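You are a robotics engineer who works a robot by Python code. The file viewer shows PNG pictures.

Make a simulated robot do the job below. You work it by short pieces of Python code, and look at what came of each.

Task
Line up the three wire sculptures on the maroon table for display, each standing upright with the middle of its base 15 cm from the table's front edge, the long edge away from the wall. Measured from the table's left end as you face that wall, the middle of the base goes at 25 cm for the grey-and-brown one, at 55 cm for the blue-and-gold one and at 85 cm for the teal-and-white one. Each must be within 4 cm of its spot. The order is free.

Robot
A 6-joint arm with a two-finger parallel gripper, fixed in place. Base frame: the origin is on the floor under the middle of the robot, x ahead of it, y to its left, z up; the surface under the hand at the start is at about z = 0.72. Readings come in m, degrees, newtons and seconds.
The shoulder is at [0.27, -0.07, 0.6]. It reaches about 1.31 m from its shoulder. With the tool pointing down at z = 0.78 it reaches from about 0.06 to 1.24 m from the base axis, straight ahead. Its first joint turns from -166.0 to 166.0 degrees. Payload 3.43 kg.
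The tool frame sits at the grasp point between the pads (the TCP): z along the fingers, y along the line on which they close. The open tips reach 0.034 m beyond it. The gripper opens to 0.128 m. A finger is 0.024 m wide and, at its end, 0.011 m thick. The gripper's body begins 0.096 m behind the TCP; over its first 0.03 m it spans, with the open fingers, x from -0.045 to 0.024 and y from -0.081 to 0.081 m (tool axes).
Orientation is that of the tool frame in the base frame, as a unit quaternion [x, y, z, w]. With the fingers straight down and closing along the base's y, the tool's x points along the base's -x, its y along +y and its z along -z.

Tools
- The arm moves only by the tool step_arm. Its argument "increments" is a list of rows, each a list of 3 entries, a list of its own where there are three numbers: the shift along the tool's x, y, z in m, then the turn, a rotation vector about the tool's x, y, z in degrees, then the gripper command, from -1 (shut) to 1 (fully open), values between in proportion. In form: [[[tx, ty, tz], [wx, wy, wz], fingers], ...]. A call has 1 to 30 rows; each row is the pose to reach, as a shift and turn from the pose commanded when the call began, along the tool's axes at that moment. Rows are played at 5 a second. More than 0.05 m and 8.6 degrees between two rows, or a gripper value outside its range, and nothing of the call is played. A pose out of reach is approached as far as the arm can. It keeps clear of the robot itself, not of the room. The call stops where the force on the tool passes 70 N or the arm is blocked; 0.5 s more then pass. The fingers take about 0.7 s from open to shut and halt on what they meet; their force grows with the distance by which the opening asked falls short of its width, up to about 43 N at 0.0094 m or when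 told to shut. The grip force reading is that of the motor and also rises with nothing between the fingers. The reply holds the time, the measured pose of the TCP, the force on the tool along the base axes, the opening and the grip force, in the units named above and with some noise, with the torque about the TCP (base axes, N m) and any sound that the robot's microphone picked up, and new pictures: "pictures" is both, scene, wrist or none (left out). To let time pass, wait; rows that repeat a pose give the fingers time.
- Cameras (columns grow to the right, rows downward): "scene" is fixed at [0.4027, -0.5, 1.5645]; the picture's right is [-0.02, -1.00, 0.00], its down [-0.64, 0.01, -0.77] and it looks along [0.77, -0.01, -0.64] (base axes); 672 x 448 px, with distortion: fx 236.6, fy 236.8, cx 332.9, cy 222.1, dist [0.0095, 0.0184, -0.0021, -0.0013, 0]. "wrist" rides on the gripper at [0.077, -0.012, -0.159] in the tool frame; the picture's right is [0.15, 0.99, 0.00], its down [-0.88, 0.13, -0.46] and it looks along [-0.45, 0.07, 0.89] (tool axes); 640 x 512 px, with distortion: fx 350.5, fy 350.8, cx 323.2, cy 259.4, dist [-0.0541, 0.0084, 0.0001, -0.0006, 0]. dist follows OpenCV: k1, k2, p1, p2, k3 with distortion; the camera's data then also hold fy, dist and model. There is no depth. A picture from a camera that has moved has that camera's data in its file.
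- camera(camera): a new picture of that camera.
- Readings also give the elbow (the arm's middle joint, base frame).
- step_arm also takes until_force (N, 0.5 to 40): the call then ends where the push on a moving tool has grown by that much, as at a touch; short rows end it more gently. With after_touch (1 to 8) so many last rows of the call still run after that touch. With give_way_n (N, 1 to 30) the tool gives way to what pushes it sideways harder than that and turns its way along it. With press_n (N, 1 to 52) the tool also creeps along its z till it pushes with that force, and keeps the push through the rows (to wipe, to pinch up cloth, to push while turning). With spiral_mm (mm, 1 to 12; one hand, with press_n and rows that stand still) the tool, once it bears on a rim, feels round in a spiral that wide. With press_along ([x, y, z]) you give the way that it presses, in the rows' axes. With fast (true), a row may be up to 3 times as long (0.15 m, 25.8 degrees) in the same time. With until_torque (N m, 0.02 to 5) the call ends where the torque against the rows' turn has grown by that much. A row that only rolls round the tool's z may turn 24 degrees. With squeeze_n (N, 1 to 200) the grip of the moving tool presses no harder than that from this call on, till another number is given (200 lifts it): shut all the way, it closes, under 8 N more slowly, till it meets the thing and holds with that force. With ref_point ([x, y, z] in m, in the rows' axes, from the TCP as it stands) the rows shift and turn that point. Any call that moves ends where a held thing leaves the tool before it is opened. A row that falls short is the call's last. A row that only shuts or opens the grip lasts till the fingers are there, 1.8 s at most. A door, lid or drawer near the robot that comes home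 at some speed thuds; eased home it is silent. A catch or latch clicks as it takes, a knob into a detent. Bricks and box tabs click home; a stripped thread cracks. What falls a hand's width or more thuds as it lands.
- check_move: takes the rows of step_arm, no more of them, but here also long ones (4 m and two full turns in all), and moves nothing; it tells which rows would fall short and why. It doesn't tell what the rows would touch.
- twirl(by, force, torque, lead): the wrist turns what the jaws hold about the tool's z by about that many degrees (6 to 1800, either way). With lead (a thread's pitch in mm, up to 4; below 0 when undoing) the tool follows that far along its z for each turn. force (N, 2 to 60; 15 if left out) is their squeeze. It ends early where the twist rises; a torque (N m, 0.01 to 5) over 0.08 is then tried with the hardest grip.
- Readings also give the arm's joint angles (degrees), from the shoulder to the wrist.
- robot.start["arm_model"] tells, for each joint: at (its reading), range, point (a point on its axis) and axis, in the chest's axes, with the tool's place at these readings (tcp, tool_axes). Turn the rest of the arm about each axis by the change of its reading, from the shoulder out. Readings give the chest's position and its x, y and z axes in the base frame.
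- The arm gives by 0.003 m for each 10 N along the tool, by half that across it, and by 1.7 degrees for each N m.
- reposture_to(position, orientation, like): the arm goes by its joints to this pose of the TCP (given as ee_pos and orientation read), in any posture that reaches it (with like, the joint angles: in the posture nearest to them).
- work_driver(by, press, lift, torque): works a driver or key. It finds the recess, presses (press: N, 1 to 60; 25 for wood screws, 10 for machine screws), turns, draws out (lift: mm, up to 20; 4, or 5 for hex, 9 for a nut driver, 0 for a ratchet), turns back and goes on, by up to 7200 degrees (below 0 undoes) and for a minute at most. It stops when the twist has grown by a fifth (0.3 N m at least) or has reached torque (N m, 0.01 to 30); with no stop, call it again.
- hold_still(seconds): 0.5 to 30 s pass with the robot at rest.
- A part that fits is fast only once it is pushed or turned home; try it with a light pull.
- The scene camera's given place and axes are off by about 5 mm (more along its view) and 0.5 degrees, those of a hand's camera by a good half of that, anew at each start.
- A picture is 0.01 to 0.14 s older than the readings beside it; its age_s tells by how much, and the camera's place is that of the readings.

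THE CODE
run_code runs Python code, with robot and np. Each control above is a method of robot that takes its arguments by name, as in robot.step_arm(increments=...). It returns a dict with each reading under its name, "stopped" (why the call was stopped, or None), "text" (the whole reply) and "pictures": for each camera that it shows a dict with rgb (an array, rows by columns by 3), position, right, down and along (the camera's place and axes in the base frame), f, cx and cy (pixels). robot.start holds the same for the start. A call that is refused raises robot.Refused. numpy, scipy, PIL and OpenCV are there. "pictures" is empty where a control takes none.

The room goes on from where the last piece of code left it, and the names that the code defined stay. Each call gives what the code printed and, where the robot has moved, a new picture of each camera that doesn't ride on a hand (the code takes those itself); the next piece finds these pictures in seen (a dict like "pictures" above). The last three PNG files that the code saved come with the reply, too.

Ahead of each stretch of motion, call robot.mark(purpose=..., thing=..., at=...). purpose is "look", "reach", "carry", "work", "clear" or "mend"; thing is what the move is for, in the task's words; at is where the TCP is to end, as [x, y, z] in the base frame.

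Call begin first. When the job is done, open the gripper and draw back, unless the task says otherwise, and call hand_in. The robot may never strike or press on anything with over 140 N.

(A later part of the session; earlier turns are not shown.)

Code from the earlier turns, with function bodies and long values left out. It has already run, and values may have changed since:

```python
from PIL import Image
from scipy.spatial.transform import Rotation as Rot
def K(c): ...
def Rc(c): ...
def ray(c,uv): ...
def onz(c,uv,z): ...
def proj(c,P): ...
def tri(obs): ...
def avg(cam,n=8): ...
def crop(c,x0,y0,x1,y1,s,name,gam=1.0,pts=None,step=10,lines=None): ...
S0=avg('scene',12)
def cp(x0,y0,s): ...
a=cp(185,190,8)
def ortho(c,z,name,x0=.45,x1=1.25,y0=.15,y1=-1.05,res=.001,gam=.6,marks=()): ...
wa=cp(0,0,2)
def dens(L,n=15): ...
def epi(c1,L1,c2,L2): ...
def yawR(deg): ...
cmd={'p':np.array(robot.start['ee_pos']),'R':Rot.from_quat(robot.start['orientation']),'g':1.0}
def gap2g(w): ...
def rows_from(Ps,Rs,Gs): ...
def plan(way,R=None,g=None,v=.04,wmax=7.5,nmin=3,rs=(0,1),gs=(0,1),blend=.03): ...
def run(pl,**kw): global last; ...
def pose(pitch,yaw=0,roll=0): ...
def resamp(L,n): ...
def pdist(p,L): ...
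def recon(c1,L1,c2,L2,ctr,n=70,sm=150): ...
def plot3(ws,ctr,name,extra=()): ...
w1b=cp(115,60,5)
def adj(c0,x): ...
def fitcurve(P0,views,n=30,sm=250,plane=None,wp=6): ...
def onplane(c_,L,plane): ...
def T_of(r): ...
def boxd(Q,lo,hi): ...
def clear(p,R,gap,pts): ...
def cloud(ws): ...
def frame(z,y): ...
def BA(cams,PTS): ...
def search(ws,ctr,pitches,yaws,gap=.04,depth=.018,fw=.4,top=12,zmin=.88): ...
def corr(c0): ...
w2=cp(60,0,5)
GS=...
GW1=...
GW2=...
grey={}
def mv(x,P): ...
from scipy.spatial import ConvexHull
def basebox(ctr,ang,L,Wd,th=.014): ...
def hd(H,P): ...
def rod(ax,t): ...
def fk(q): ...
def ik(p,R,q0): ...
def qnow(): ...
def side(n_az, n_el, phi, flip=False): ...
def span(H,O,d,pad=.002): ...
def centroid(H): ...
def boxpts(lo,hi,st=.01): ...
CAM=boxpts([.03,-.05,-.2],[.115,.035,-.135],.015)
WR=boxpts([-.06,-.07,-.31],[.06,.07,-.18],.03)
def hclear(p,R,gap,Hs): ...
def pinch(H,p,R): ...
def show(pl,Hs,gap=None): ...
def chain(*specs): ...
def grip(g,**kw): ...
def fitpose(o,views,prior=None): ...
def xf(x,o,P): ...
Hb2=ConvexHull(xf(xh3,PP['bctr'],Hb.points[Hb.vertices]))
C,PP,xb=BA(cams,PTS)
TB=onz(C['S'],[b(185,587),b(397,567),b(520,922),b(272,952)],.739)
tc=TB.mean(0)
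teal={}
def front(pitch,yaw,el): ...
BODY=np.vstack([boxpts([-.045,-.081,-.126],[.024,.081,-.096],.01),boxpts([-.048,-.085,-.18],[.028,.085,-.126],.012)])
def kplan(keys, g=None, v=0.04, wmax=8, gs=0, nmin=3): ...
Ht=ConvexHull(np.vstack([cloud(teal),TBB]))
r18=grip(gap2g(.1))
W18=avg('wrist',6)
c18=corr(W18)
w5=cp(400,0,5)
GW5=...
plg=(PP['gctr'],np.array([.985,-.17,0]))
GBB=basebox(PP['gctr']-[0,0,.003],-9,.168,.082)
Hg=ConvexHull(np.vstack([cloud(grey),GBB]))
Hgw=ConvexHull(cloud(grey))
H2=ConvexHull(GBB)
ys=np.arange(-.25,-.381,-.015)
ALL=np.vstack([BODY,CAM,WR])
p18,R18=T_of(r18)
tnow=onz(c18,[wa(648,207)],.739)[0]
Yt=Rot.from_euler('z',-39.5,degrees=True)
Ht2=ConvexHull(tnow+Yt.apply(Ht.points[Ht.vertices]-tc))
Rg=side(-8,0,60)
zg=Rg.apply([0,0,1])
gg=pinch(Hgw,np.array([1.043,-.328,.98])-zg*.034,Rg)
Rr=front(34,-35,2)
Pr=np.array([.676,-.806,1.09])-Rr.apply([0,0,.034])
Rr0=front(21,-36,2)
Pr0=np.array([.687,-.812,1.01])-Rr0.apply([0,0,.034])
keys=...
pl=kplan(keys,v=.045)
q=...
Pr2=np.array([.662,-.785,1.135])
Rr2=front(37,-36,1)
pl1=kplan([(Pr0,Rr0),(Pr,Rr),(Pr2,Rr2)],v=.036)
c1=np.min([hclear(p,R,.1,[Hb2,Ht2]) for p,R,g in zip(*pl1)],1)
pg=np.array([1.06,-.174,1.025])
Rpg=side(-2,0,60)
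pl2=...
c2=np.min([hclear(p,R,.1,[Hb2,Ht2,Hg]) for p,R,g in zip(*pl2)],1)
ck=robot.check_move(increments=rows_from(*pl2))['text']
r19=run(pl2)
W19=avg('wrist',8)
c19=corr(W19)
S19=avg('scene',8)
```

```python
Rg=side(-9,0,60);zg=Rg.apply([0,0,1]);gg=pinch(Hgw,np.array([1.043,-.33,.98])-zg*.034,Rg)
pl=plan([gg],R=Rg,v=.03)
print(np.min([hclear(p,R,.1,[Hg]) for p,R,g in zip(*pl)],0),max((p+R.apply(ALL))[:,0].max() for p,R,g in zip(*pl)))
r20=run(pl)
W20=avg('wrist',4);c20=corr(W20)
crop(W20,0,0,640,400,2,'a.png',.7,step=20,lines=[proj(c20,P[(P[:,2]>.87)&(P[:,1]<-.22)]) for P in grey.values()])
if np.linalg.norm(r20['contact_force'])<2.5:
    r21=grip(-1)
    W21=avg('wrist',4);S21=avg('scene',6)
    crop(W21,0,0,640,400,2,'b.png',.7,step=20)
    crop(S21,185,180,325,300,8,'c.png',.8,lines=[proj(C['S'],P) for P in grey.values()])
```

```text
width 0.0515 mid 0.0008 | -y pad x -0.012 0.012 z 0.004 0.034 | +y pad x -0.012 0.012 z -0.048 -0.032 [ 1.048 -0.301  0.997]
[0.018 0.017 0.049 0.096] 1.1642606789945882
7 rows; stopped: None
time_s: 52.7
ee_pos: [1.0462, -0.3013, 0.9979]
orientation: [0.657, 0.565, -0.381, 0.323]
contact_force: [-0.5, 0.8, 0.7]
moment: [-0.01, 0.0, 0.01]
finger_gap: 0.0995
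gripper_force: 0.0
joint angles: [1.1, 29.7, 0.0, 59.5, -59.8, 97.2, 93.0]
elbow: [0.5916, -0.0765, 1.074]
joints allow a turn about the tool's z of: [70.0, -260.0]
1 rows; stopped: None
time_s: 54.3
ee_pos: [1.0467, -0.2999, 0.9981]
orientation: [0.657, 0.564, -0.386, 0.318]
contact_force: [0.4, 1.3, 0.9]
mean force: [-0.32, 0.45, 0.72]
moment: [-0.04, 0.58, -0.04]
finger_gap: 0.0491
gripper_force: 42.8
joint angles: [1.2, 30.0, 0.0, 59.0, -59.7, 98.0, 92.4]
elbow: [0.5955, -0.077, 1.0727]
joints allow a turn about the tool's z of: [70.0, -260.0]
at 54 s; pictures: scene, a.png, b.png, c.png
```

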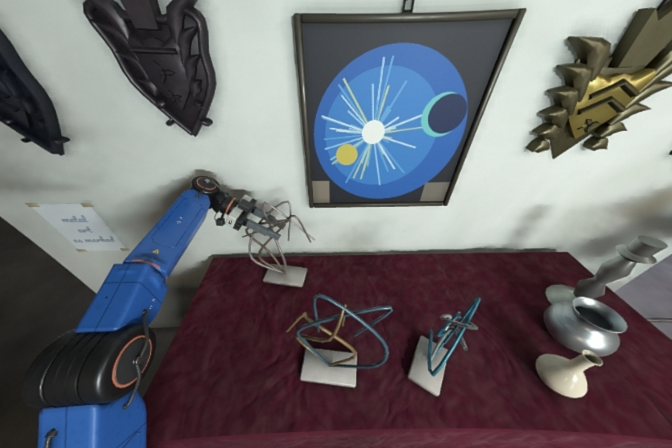

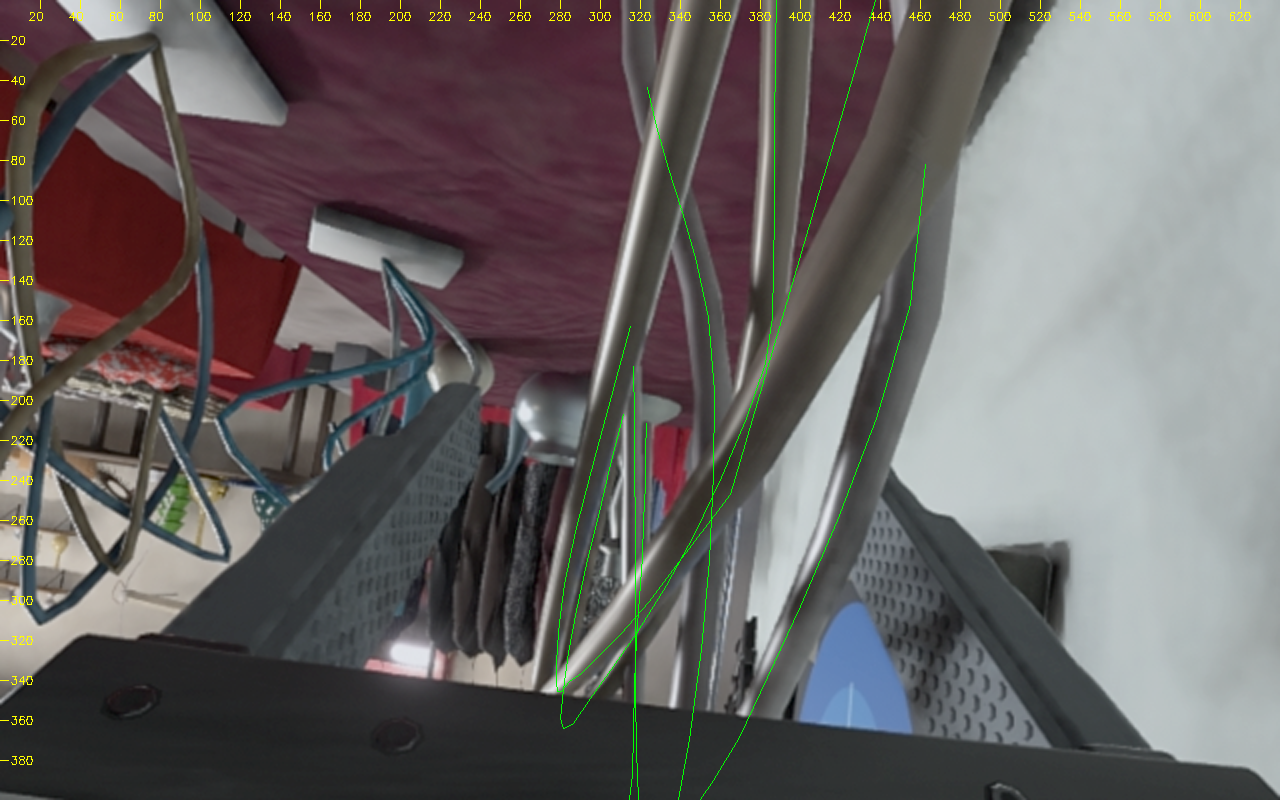

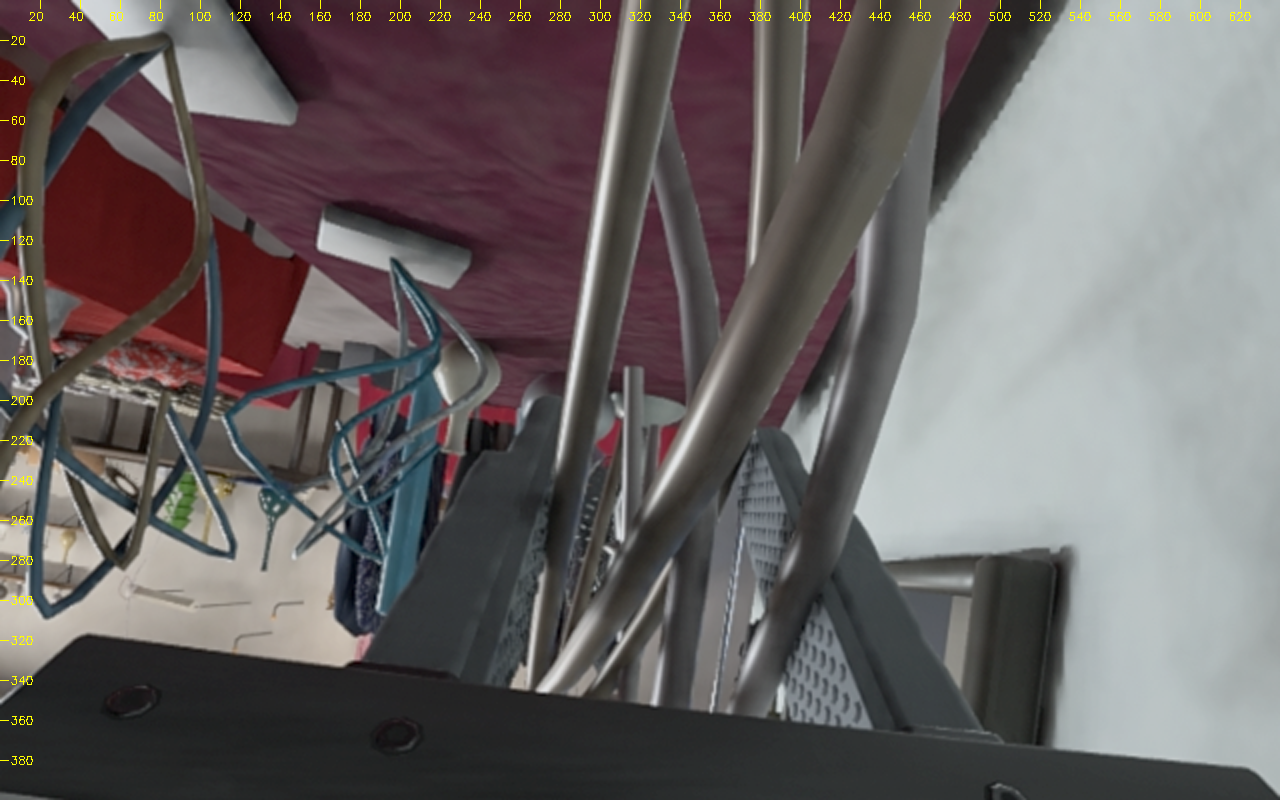

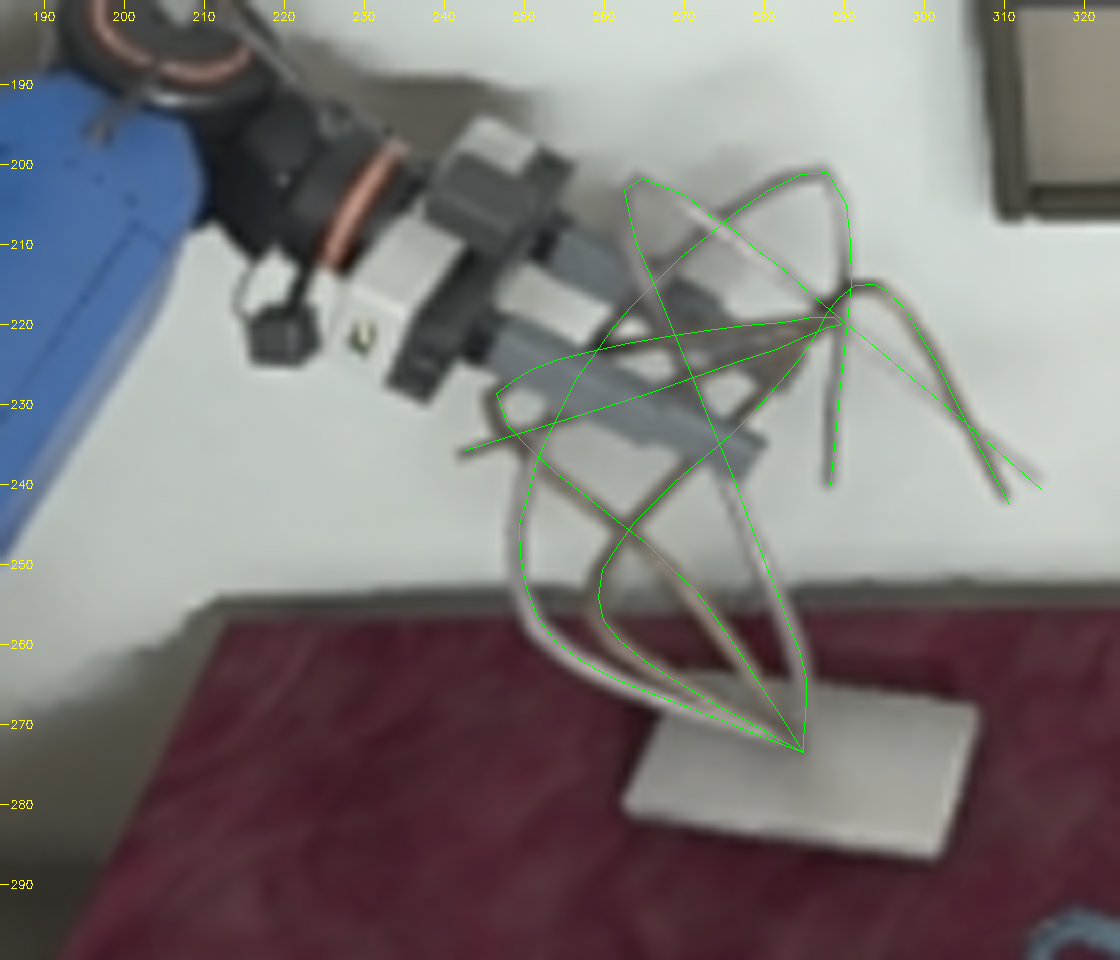

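```python
Tg=np.array([.688,-.209,PP['gctr'][2]]);dg=Tg-PP['gctr'];pe=gg+dg
pl=kplan([(gg+[-.006,.001,.022],Rg),(gg+[dg[0]*.5,dg[1]*.75,.04],Rg),(pe+[-.003,.004,.026],Rg)],v=.028)
Vg=Hg.points[Hg.vertices]-gg
cc=[min(hd(Hb2,p+Vg).min(),hd(ConvexHull(p+Vg),Hb2.points).min()) for p in pl[0]];print(np.array(cc))
ck=robot.check_move(increments=rows_from(*pl))['text'];print(ck);assert ck.startswith('every') and min(cc)>.02
robot.mark(purpose='carry',thing='grey-and-brown wire sculpture',at=pe.tolist())
r22=run(pl)
W22=avg('wrist',4);S22=avg('scene',8);d22=np.array(r22['ee_pos'])-r21['ee_pos']
crop(W22,0,0,640,400,2,'a.png',.7,step=20)
crop(S22,130,260,320,410,7,'b.png',.8,pts=proj(C['S'],np.array([PP[k] for k in PP if k[0]=='g'])+d22))
```

```text
[0.251 0.25  0.244 0.233 0.218 0.201 0.184 0.168 0.148 0.139 0.124 0.116 0.1   0.087 0.08  0.063 0.05  0.048 0.044 0.045 0.046]
every row is in reach
21 rows; stopped: None
time_s: 59.4
ee_pos: [0.6917, -0.1964, 1.0236]
orientation: [0.659, 0.563, -0.381, 0.323]
contact_force: [0.5, 0.5, -8.5]
moment: [0.05, -0.01, 0.0]
finger_gap: 0.0474
gripper_force: 42.9
joint angles: [-11.1, -7.0, 0.0, 104.8, -56.5, 103.3, 107.1]
elbow: [0.2463, -0.0739, 1.1711]
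joints allow a turn about the tool's z of: [60.0, -280.0]
at 59 s; pictures: scene, a.png, b.png
```

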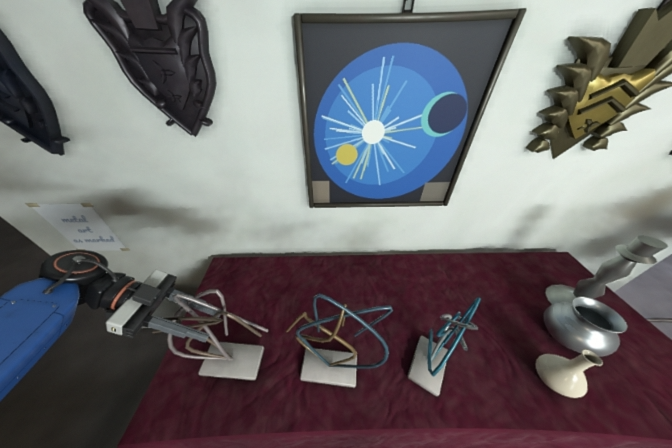

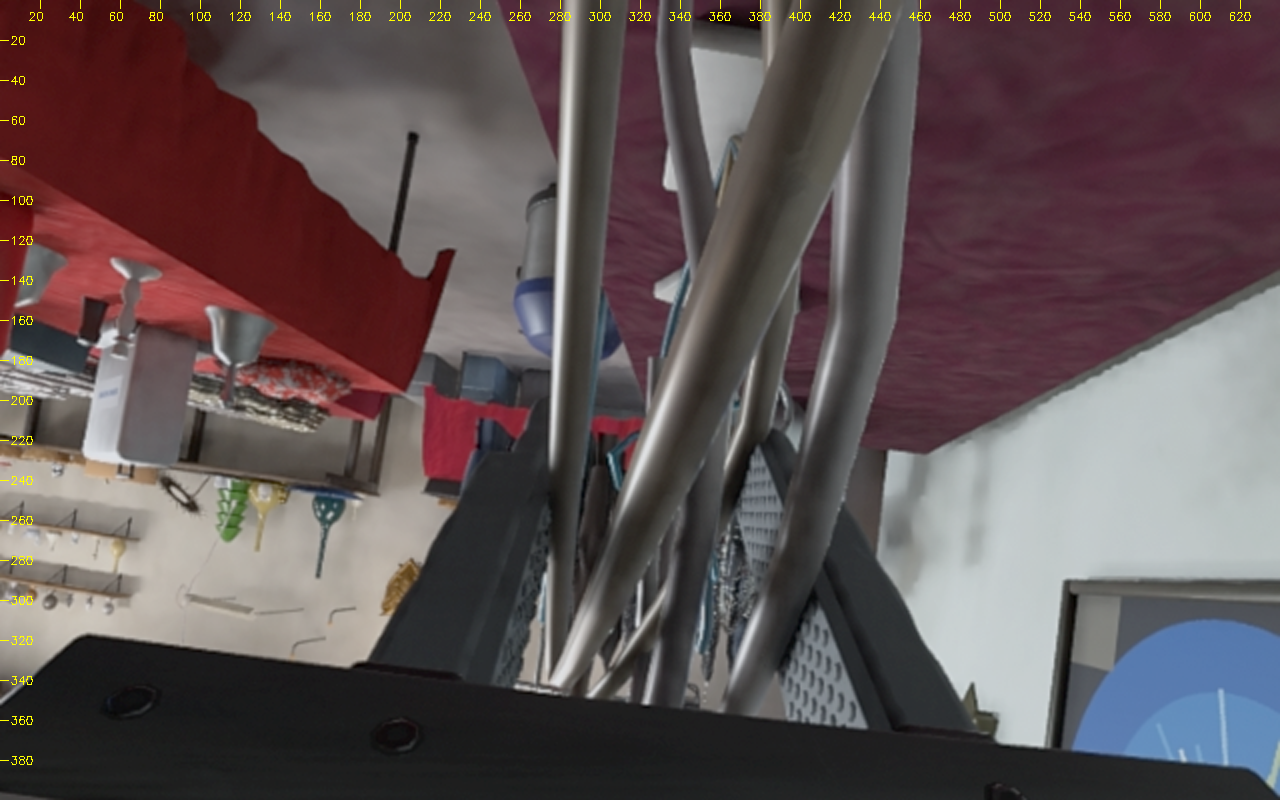

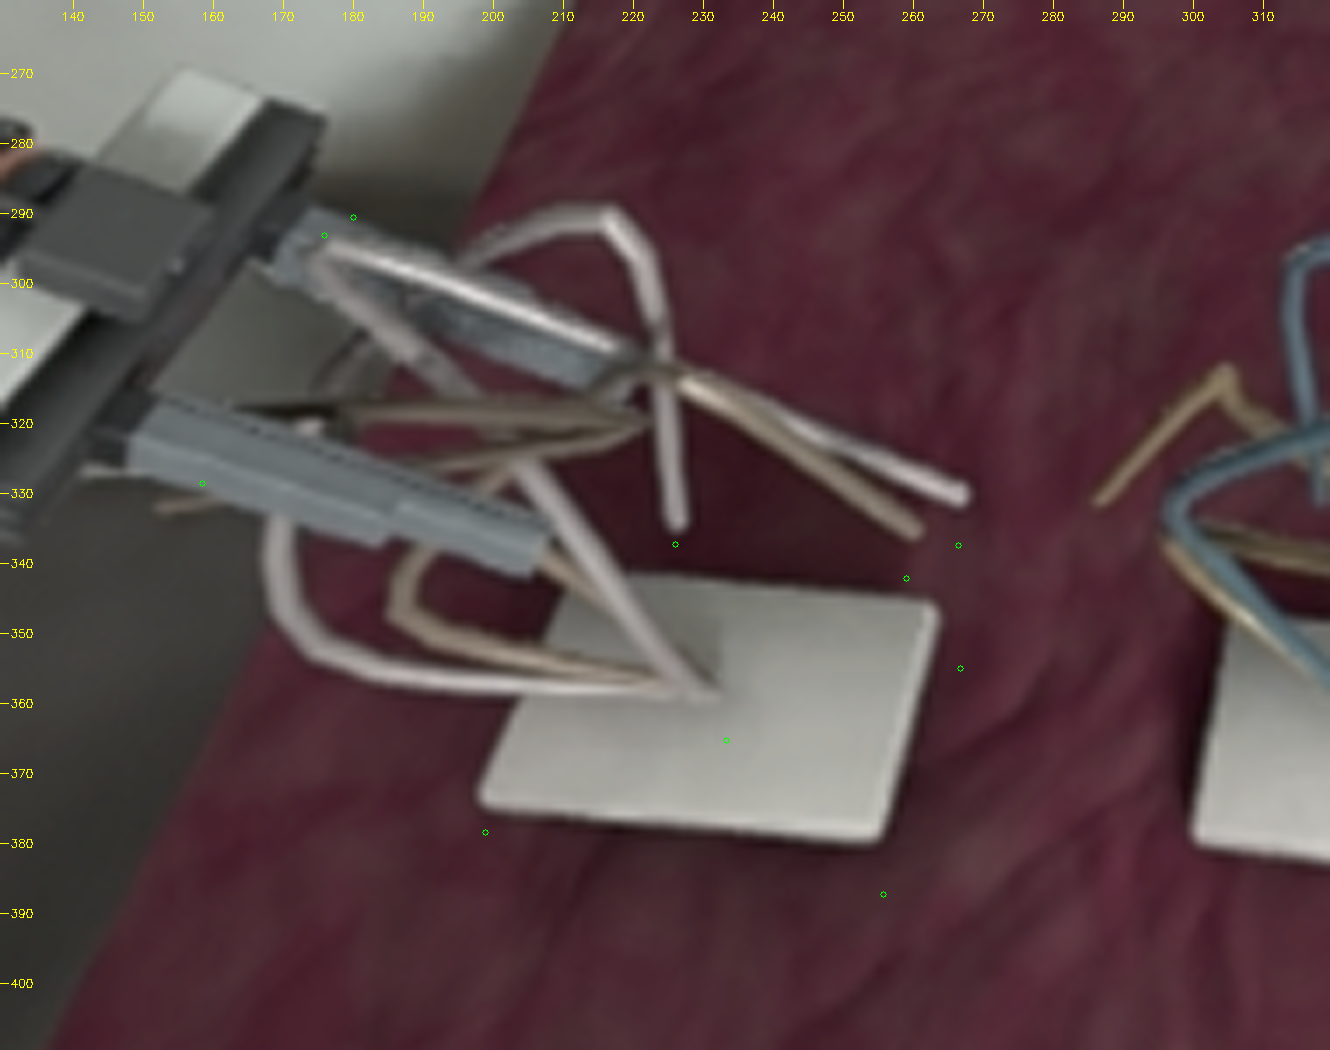

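```python
e=cp(130,260,7)
# base corners from the first scene picture, on the base's top plane
zb_=PP['gctr'][2]-.003
for k,uv in {'gFL2':a(622,718),'gFR2':a(942,772),'gBR2':a(982,632)}.items(): PP[k]=onz(C['S'],[uv],zb_)[0]
obsS={'gctr':e(712,694),'gFL2':e(478,795),'gFR2':e(875,835),'gBR2':e(932,602),'ge1':e(157,512),'ge2':e(918,533),'ge3':e(966,497),'ge4':e(678,528)}
xg=fitpose(PP['gctr'],[(C['S'],obsS,1),(corr(W22),{'ge4':wa(657,358)},.5)],prior=np.r_[0,0,0,d22])
print(PP['gctr']+d22, xf(xg,PP['gctr'],[r21['ee_pos']]),r22['ee_pos']);print(xf(xg,PP['gctr'],GBB)[1::2])
crop(S22,130,260,320,410,7,'b.png',.8,lines=[proj(C['S'],xf(xg,PP['gctr'],P)) for P in grey.values()])
crop(W22,0,0,640,400,2,'a.png',.7,step=20,lines=[proj(corr(W22),xf(xg,PP['gctr'],P[(P[:,2]>.85)&(P[:,1]<-.22)])) for P in grey.values()])
```

```text
rot [ 2.249 -4.637  6.589] ctr [ 0.704 -0.195  0.769] rms 0.45
[ 0.685 -0.208  0.769] [[ 0.69  -0.194  1.023]] [0.6917, -0.1964, 1.0236]
[[ 0.662 -0.276  0.745]
 [ 0.668 -0.108  0.753]
 [ 0.743 -0.28   0.751]
 [ 0.75  -0.112  0.759]]
at 59 s; pictures: b.png, a.png
```

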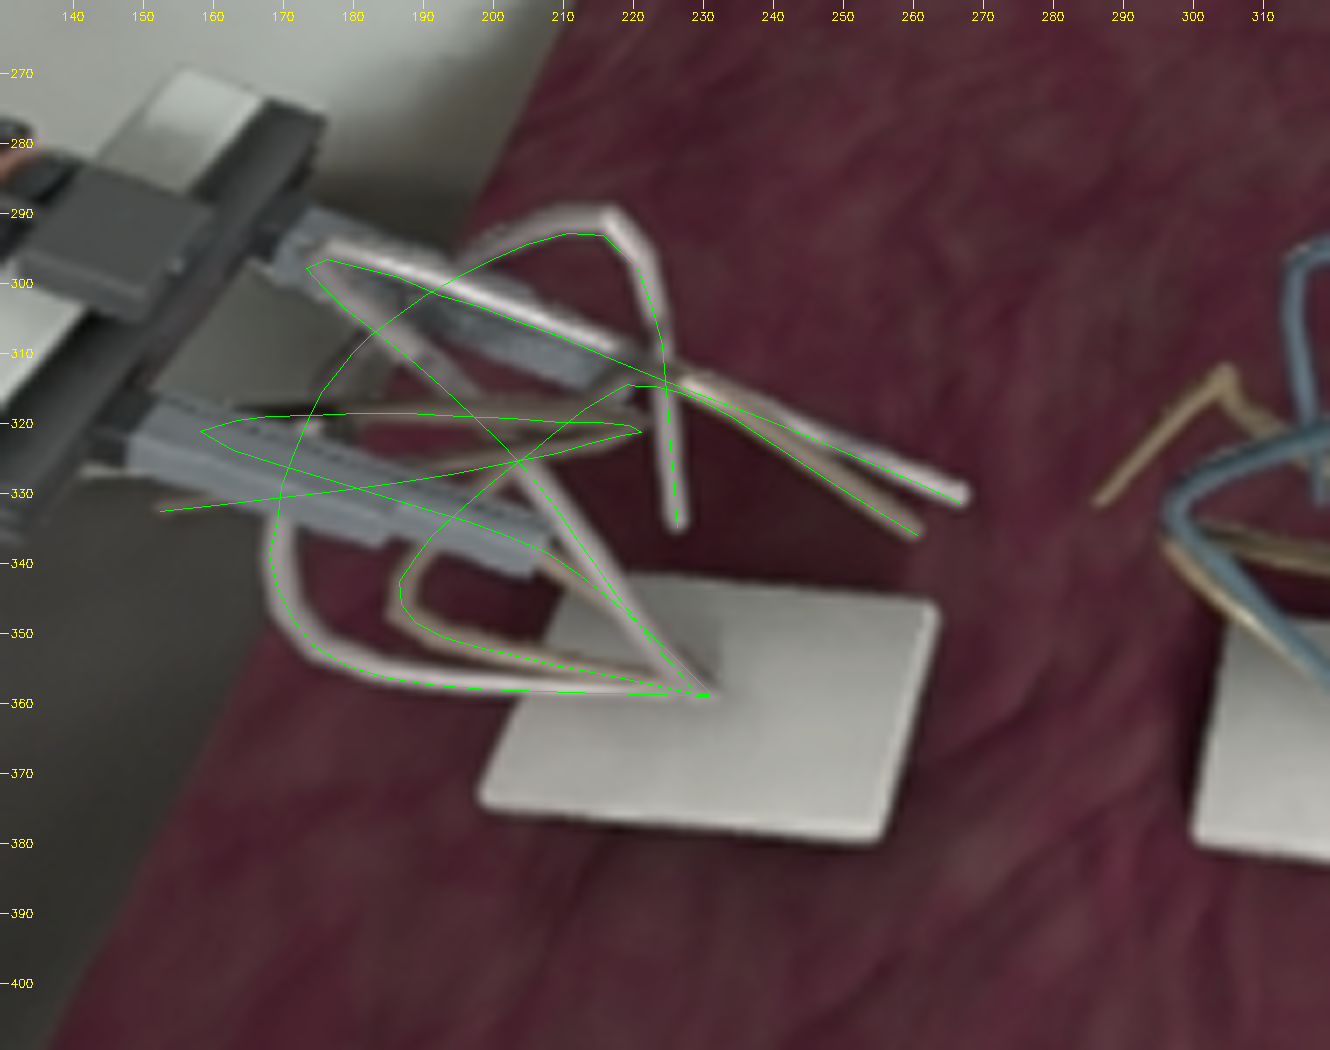

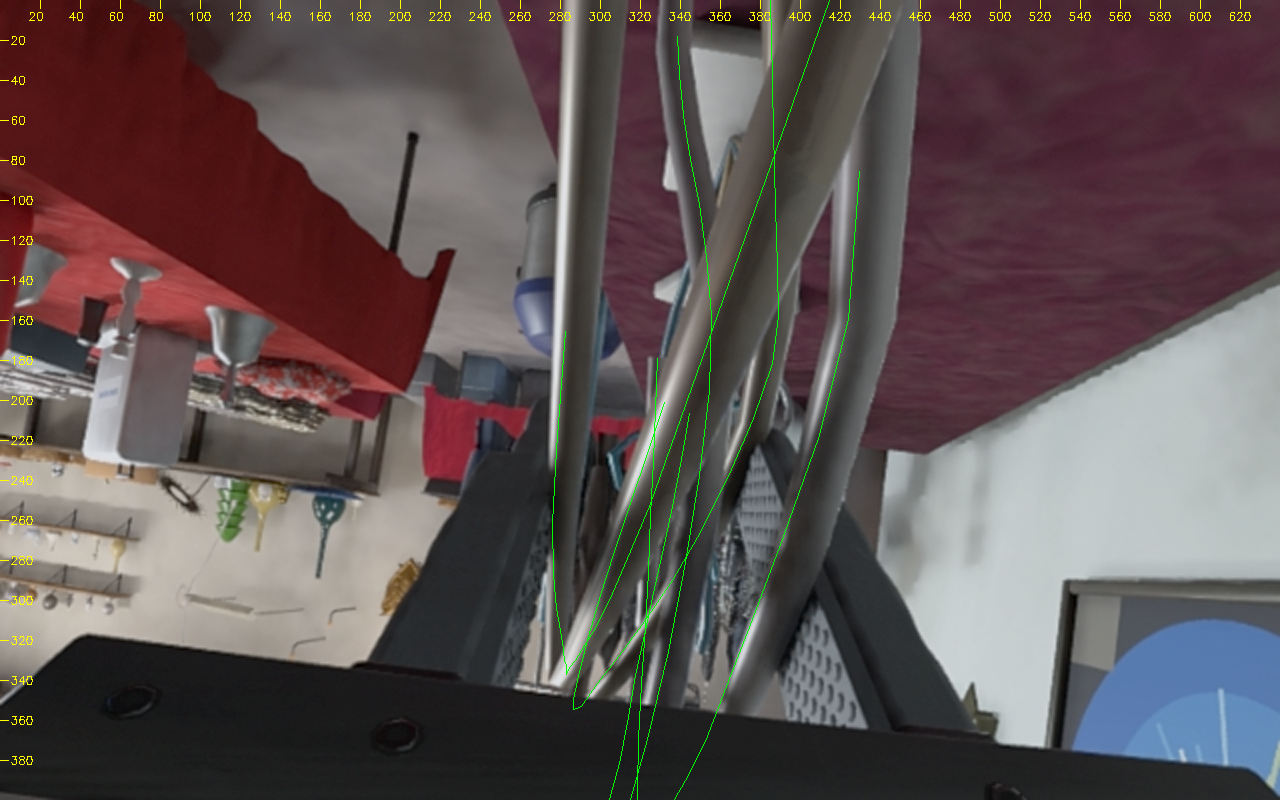

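```python
PP['gY2']=grey['Y2'][grey['Y2'][:,2].argmax()];PP['gY1']=grey['Y1'][grey['Y1'][:,2].argmax()]
obsS.update(gY2=e(608,217),gY1=e(333,245))
xg=fitpose(PP['gctr'],[(C['S'],obsS,1),(corr(W22),{'ge4':wa(657,358)},.5)],prior=xg)
up=Rot.from_rotvec(xg[:3]).apply([0,0,1]);Rl=Rot.from_rotvec(np.cross(up,[0,0,1]));print(Rl.as_rotvec(degrees=True))
assert Rl.magnitude()<.11
cnow=PP['gctr']+xg[3:];pf=Tg+Rl.apply(cmd['p']-cnow);Rf=Rl*cmd['R'];print(cmd['p'],pf)
pl=kplan([(pf+[0,0,.008],Rf),(pf+[0,0,-.009],Rf)],v=.005,wmax=1.5)
Hg2=ConvexHull(Tg+Rl.apply(xf(xg,PP['gctr'],Hg.points[Hg.vertices])-cnow));print(hd(Hb2,Hg2.points).min(),hd(Hg2,Hb2.points).min())
r23=run(pl,until_force=7)
S23=avg('scene',6)
crop(S23,130,260,320,410,7,'b.png',.8,pts=proj(C['S'],[Tg]),lines=[proj(C['S'],Tg+Rl.apply(xf(xg,PP['gctr'],P)-cnow)) for P in grey.values()])
```

```text
rot [ 2.285 -4.015  6.507] ctr [ 0.703 -0.195  0.769] rms 0.63
[-2.506  3.873  0.   ]
[ 0.693 -0.195  1.023] [ 0.695 -0.198  0.997]
0.03879399966595892 0.037584309400922666
11 rows; stopped: stopped in row 9: the force on the tool changed by as much as was asked; the commanded pose now lies on the row's line, as far along as the tool got
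time_s: 61.8
ee_pos: [0.6925, -0.1992, 0.9982]
orientation: [0.639, 0.566, -0.413, 0.316]
contact_force: [0.2, 0.6, -8.4]
moment: [0.06, -0.05, -0.02]
finger_gap: 0.0474
gripper_force: 43.0
joint angles: [-10.9, -5.8, 0.0, 107.8, -57.9, 103.2, 107.2]
elbow: [0.2577, -0.075, 1.1753]
joints allow a turn about the tool's z of: [60.0, -280.0]
stopped in row 9: the force on the tool changed by as much as was asked; the commanded pose now lies on the row's line, as far along as the tool got
at 62 s; pictures: scene, b.png
```

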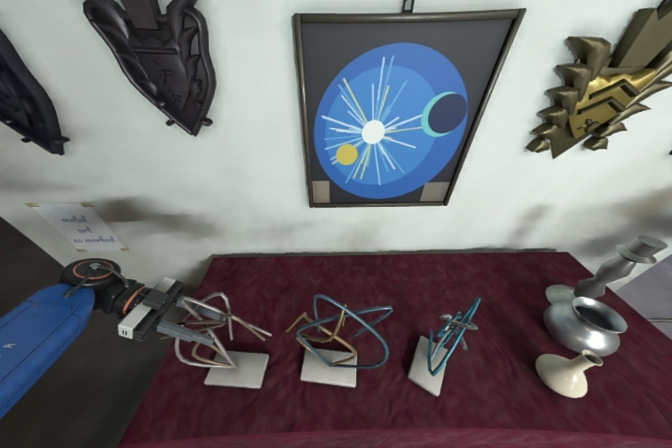

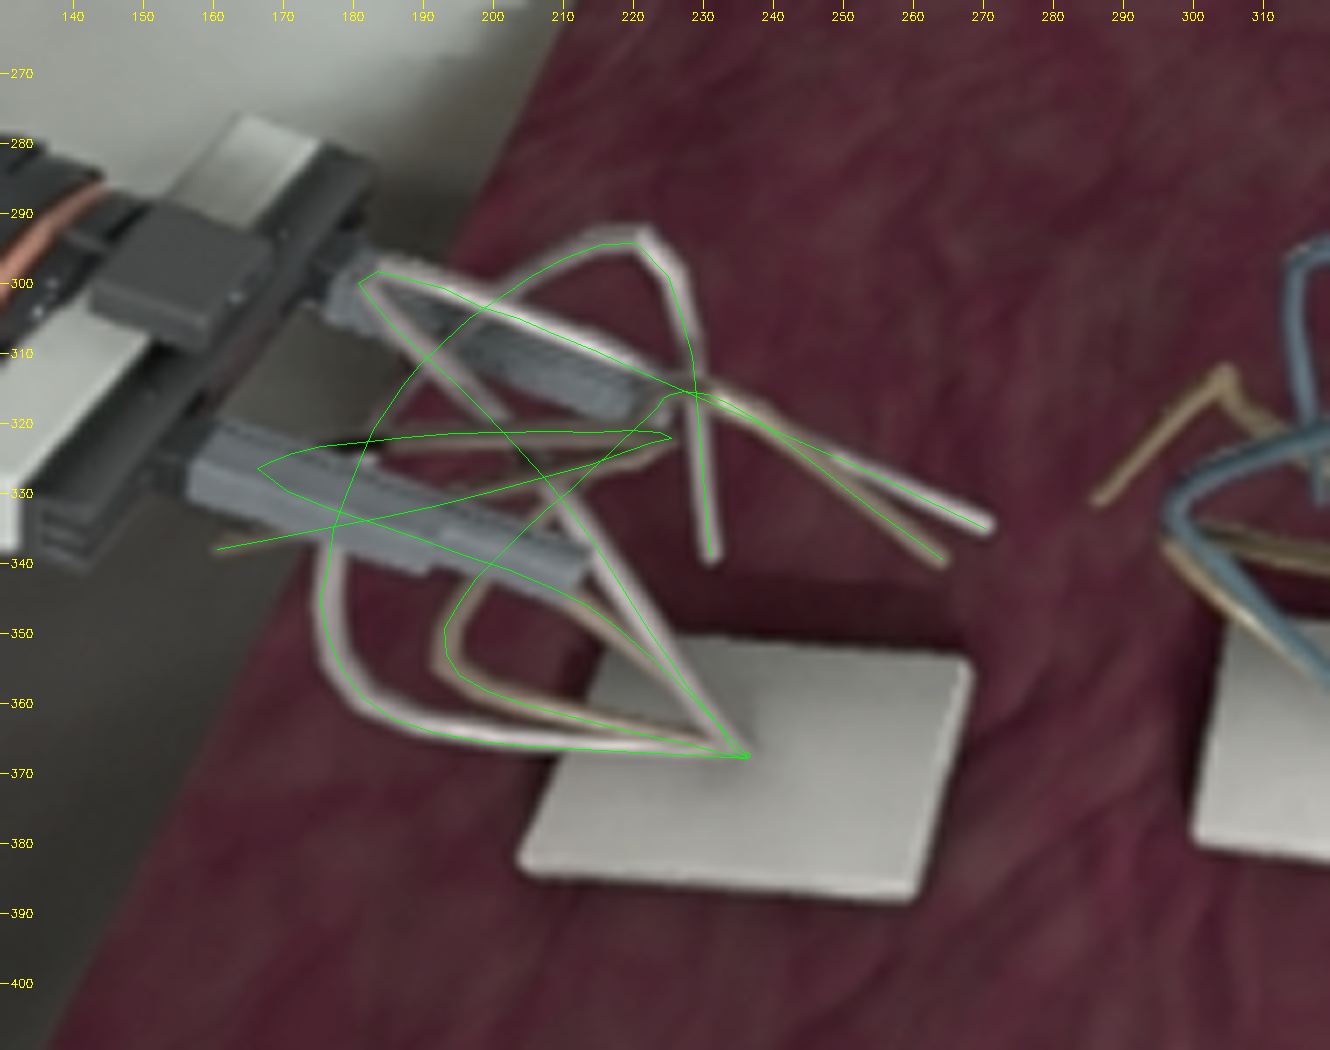

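```python
cmd.update(p=np.r_[pf[:2],r23['ee_pos'][2]],R=Rf)
r24=run(([cmd['p']+[0,0,-.0025]],[Rf],[-1]))
if r24['contact_force'][2]>-6.5:
    robot.mark(purpose='clear',thing='grey-and-brown wire sculpture',at=[0.72,-0.03,1.10])
    r25=grip(gap2g(.11))
S25=avg('scene',6);W25=avg('wrist',3)
gw=[Tg+Rl.apply(xf(xg,PP['gctr'],P)-cnow) for P in grey.values()]
crop(S25,130,260,320,410,7,'b.png',.8,pts=proj(C['S'],[Tg]),lines=[proj(C['S'],P) for P in gw])
crop(W25,0,0,640,400,2,'a.png',.7,step=20)
out=cmd['p']-Rf.apply([0,0,.2]);plo=plan([out],g=1,gs=(.5,1),v=.035)
print(out,np.array([hclear(p,R,.11,[Hg2,Hb2]).min() for p,R,g in zip(*plo)]),robot.check_move(increments=rows_from(*plo))['text'])
```

```text
1 rows; stopped: None
time_s: 62.2
ee_pos: [0.6936, -0.1989, 0.9987]
orientation: [0.639, 0.565, -0.415, 0.318]
contact_force: [-0.5, -1.7, 2.2]
moment: [0.1, 0.0, -0.02]
finger_gap: 0.0474
gripper_force: 43.5
joint angles: [-11.1, -5.8, 0.0, 107.9, -58.1, 103.4, 107.4]
elbow: [0.2577, -0.075, 1.1753]
joints allow a turn about the tool's z of: [60.0, -280.0]
1 rows; stopped: None
time_s: 64.0
ee_pos: [0.6926, -0.1991, 0.9996]
orientation: [0.639, 0.566, -0.414, 0.317]
contact_force: [-0.4, 0.3, -0.4]
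mean force: [0.14, -0.32, -1.37]
moment: [-0.01, -0.01, 0.01]
finger_gap: 0.1095
gripper_force: 0.1
joint angles: [-11.1, -5.8, 0.0, 107.8, -57.9, 103.4, 107.2]
elbow: [0.2577, -0.075, 1.1753]
joints allow a turn about the tool's z of: [60.0, -280.0]
[ 0.729 -0.023  1.086] [0.021 0.025 0.028 0.033 0.041 0.052 0.07  0.088 0.095] would fall short: row 6, 7, 8, 9 (row 6: joint 5 at its end (1 is at the shoulder); short by 0.03 m and 0.0 degrees; another posture of the arm reaches the last pose)
at 64 s; pictures: scene, b.png, a.png
```

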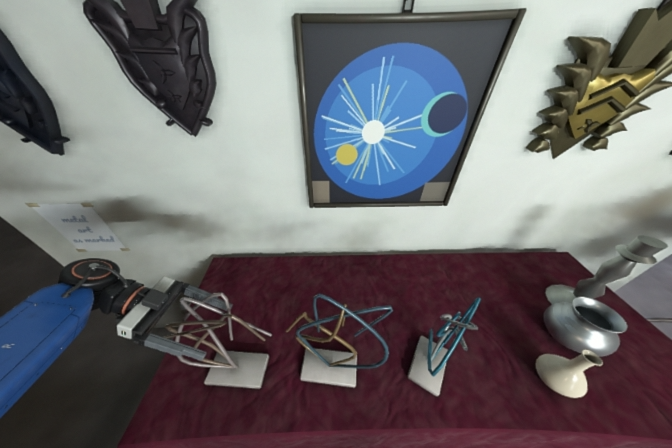

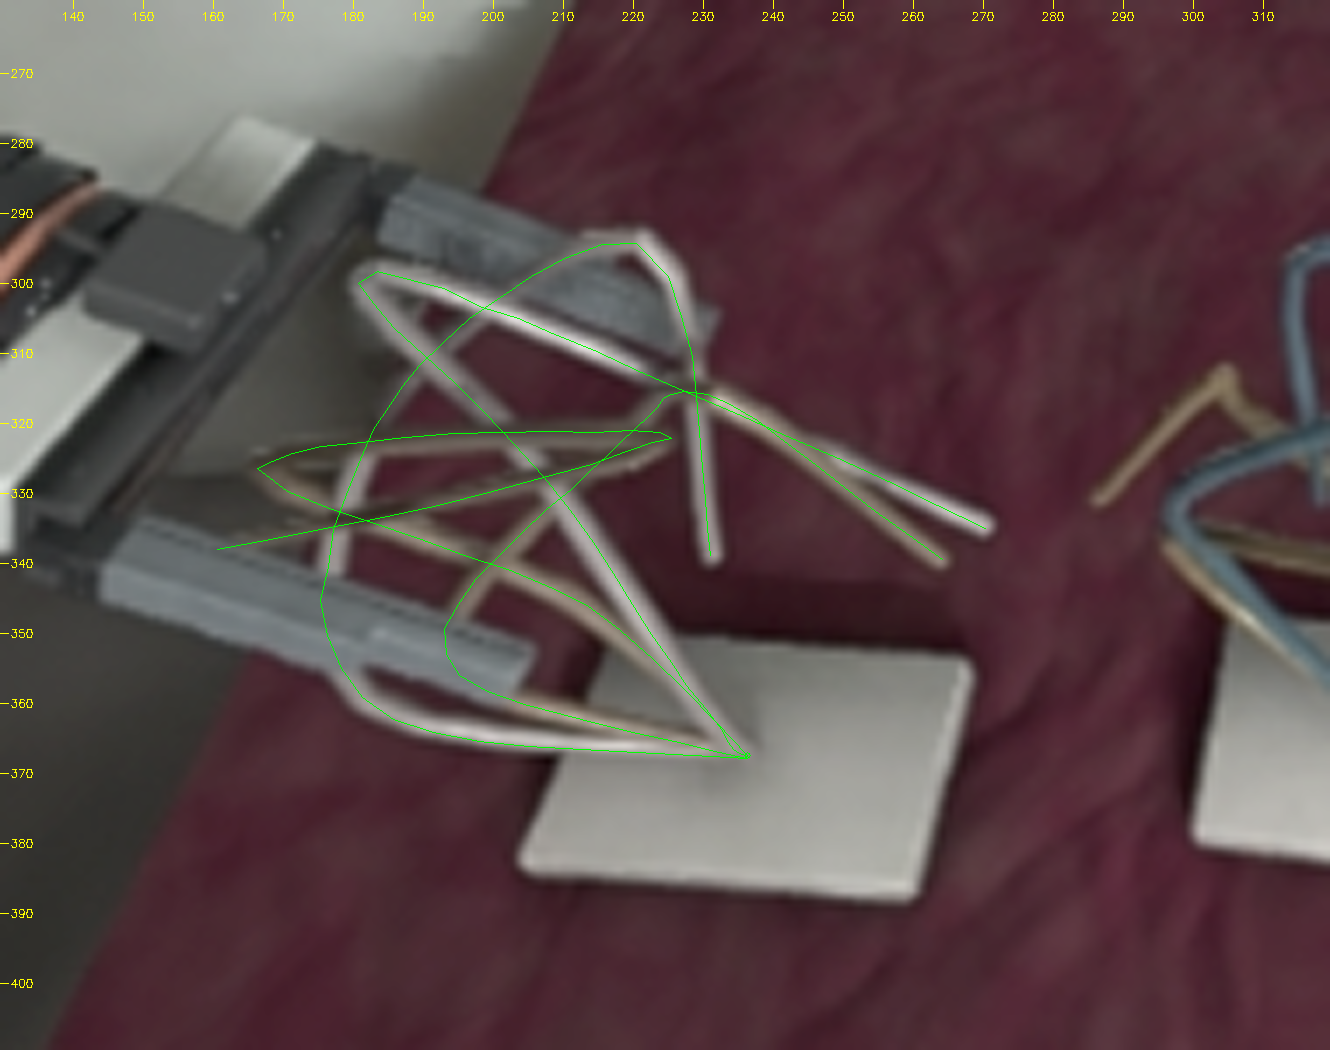

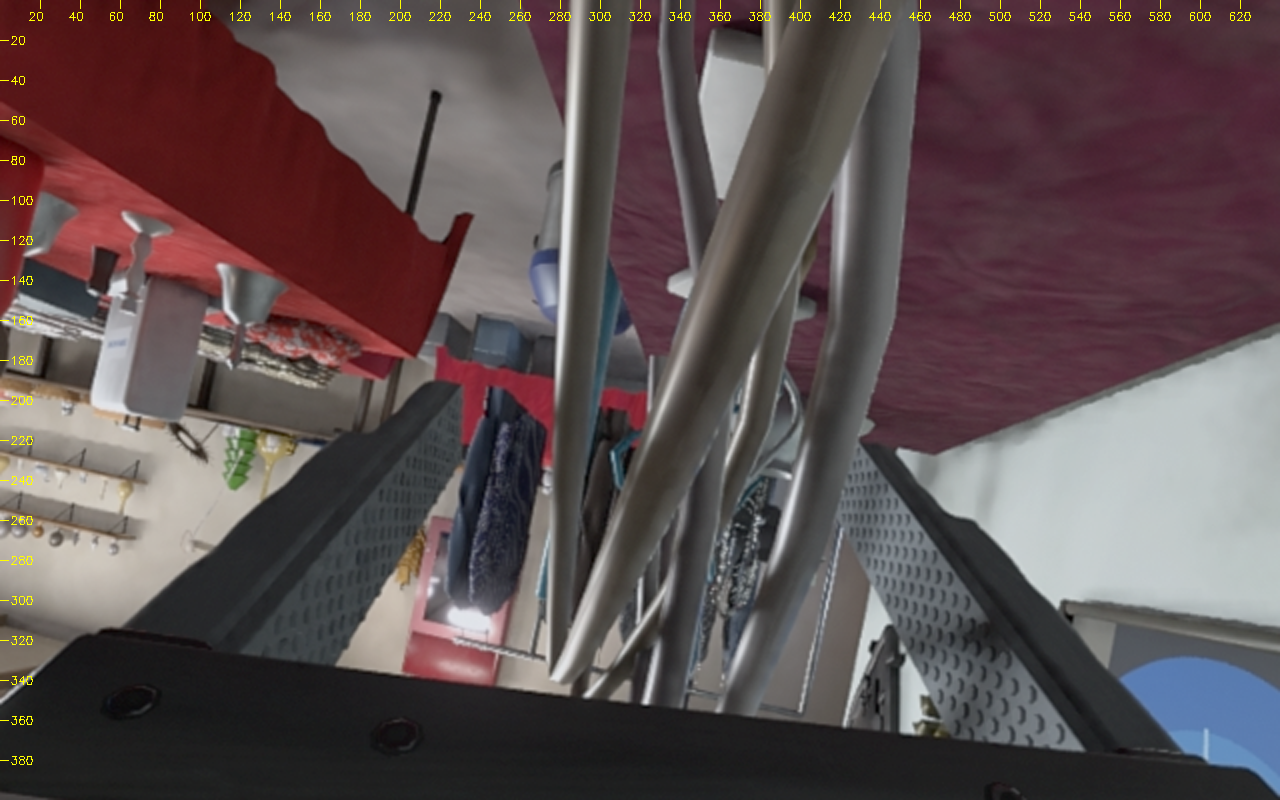

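```python
Zr=lambda d:Rot.from_euler('z',d,degrees=True)
out=np.array([.70,-.04,1.14])
plo=kplan([(np.array([.704,-.115,1.055]),Zr(7)*Rf),(out,Zr(27)*Rf)],g=1,gs=.5,v=.036)
cc=np.array([hclear(p,R,.11,[Hg2,Hb2]).min() for p,R,g in zip(*plo)]);ck=robot.check_move(increments=rows_from(*plo))['text'];print(cc,ck)
assert cc.min()>.012 and ck.startswith('every')
robot.mark(purpose='clear',thing='grey-and-brown wire sculpture',at=out.tolist())
r26=run(plo)
S26=avg('scene',10);W26=avg('wrist',6)
spots=[[.688,y,.739] for y in(-.211,-.511,-.811)]
crop(S26,150,270,500,410,5,'a.png',.8,step=20,pts=proj(C['S'],spots))
cS=dict(C['S']);cS['rgb']=S26['rgb'];ortho(cS,.739,'b.png',marks=spots)
Image.fromarray(np.clip(np.abs(S26['rgb'].astype(int)-S0['rgb'])*4,0,255).astype(np.uint8)).save('c.png')
```

```text
[0.019 0.024 0.027 0.031 0.04  0.055 0.069 0.078 0.088 0.091] every row is in reach
10 rows; stopped: stopped in row 7: the arm was blocked (forearm on something outside); the commanded pose is now the measured one
time_s: 66.7
ee_pos: [0.7008, -0.1042, 1.0554]
orientation: [0.587, 0.619, -0.387, 0.349]
contact_force: [-0.9, 0.1, 0.7]
moment: [0.0, 0.01, -0.02]
finger_gap: 0.1279
gripper_force: 0.1
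joint angles: [-23.7, -6.0, 0.0, 101.5, -58.9, 109.4, 102.7]
elbow: [0.2561, -0.077, 1.1731]
joints allow a turn about the tool's z of: [70.0, -270.0]
the forearm leant on something, up to 33 N
stops so far: 1
stopped in row 7: the arm was blocked (forearm on something outside); the commanded pose is now the measured one
at 67 s; pictures: scene, a.png, b.png, c.png
```

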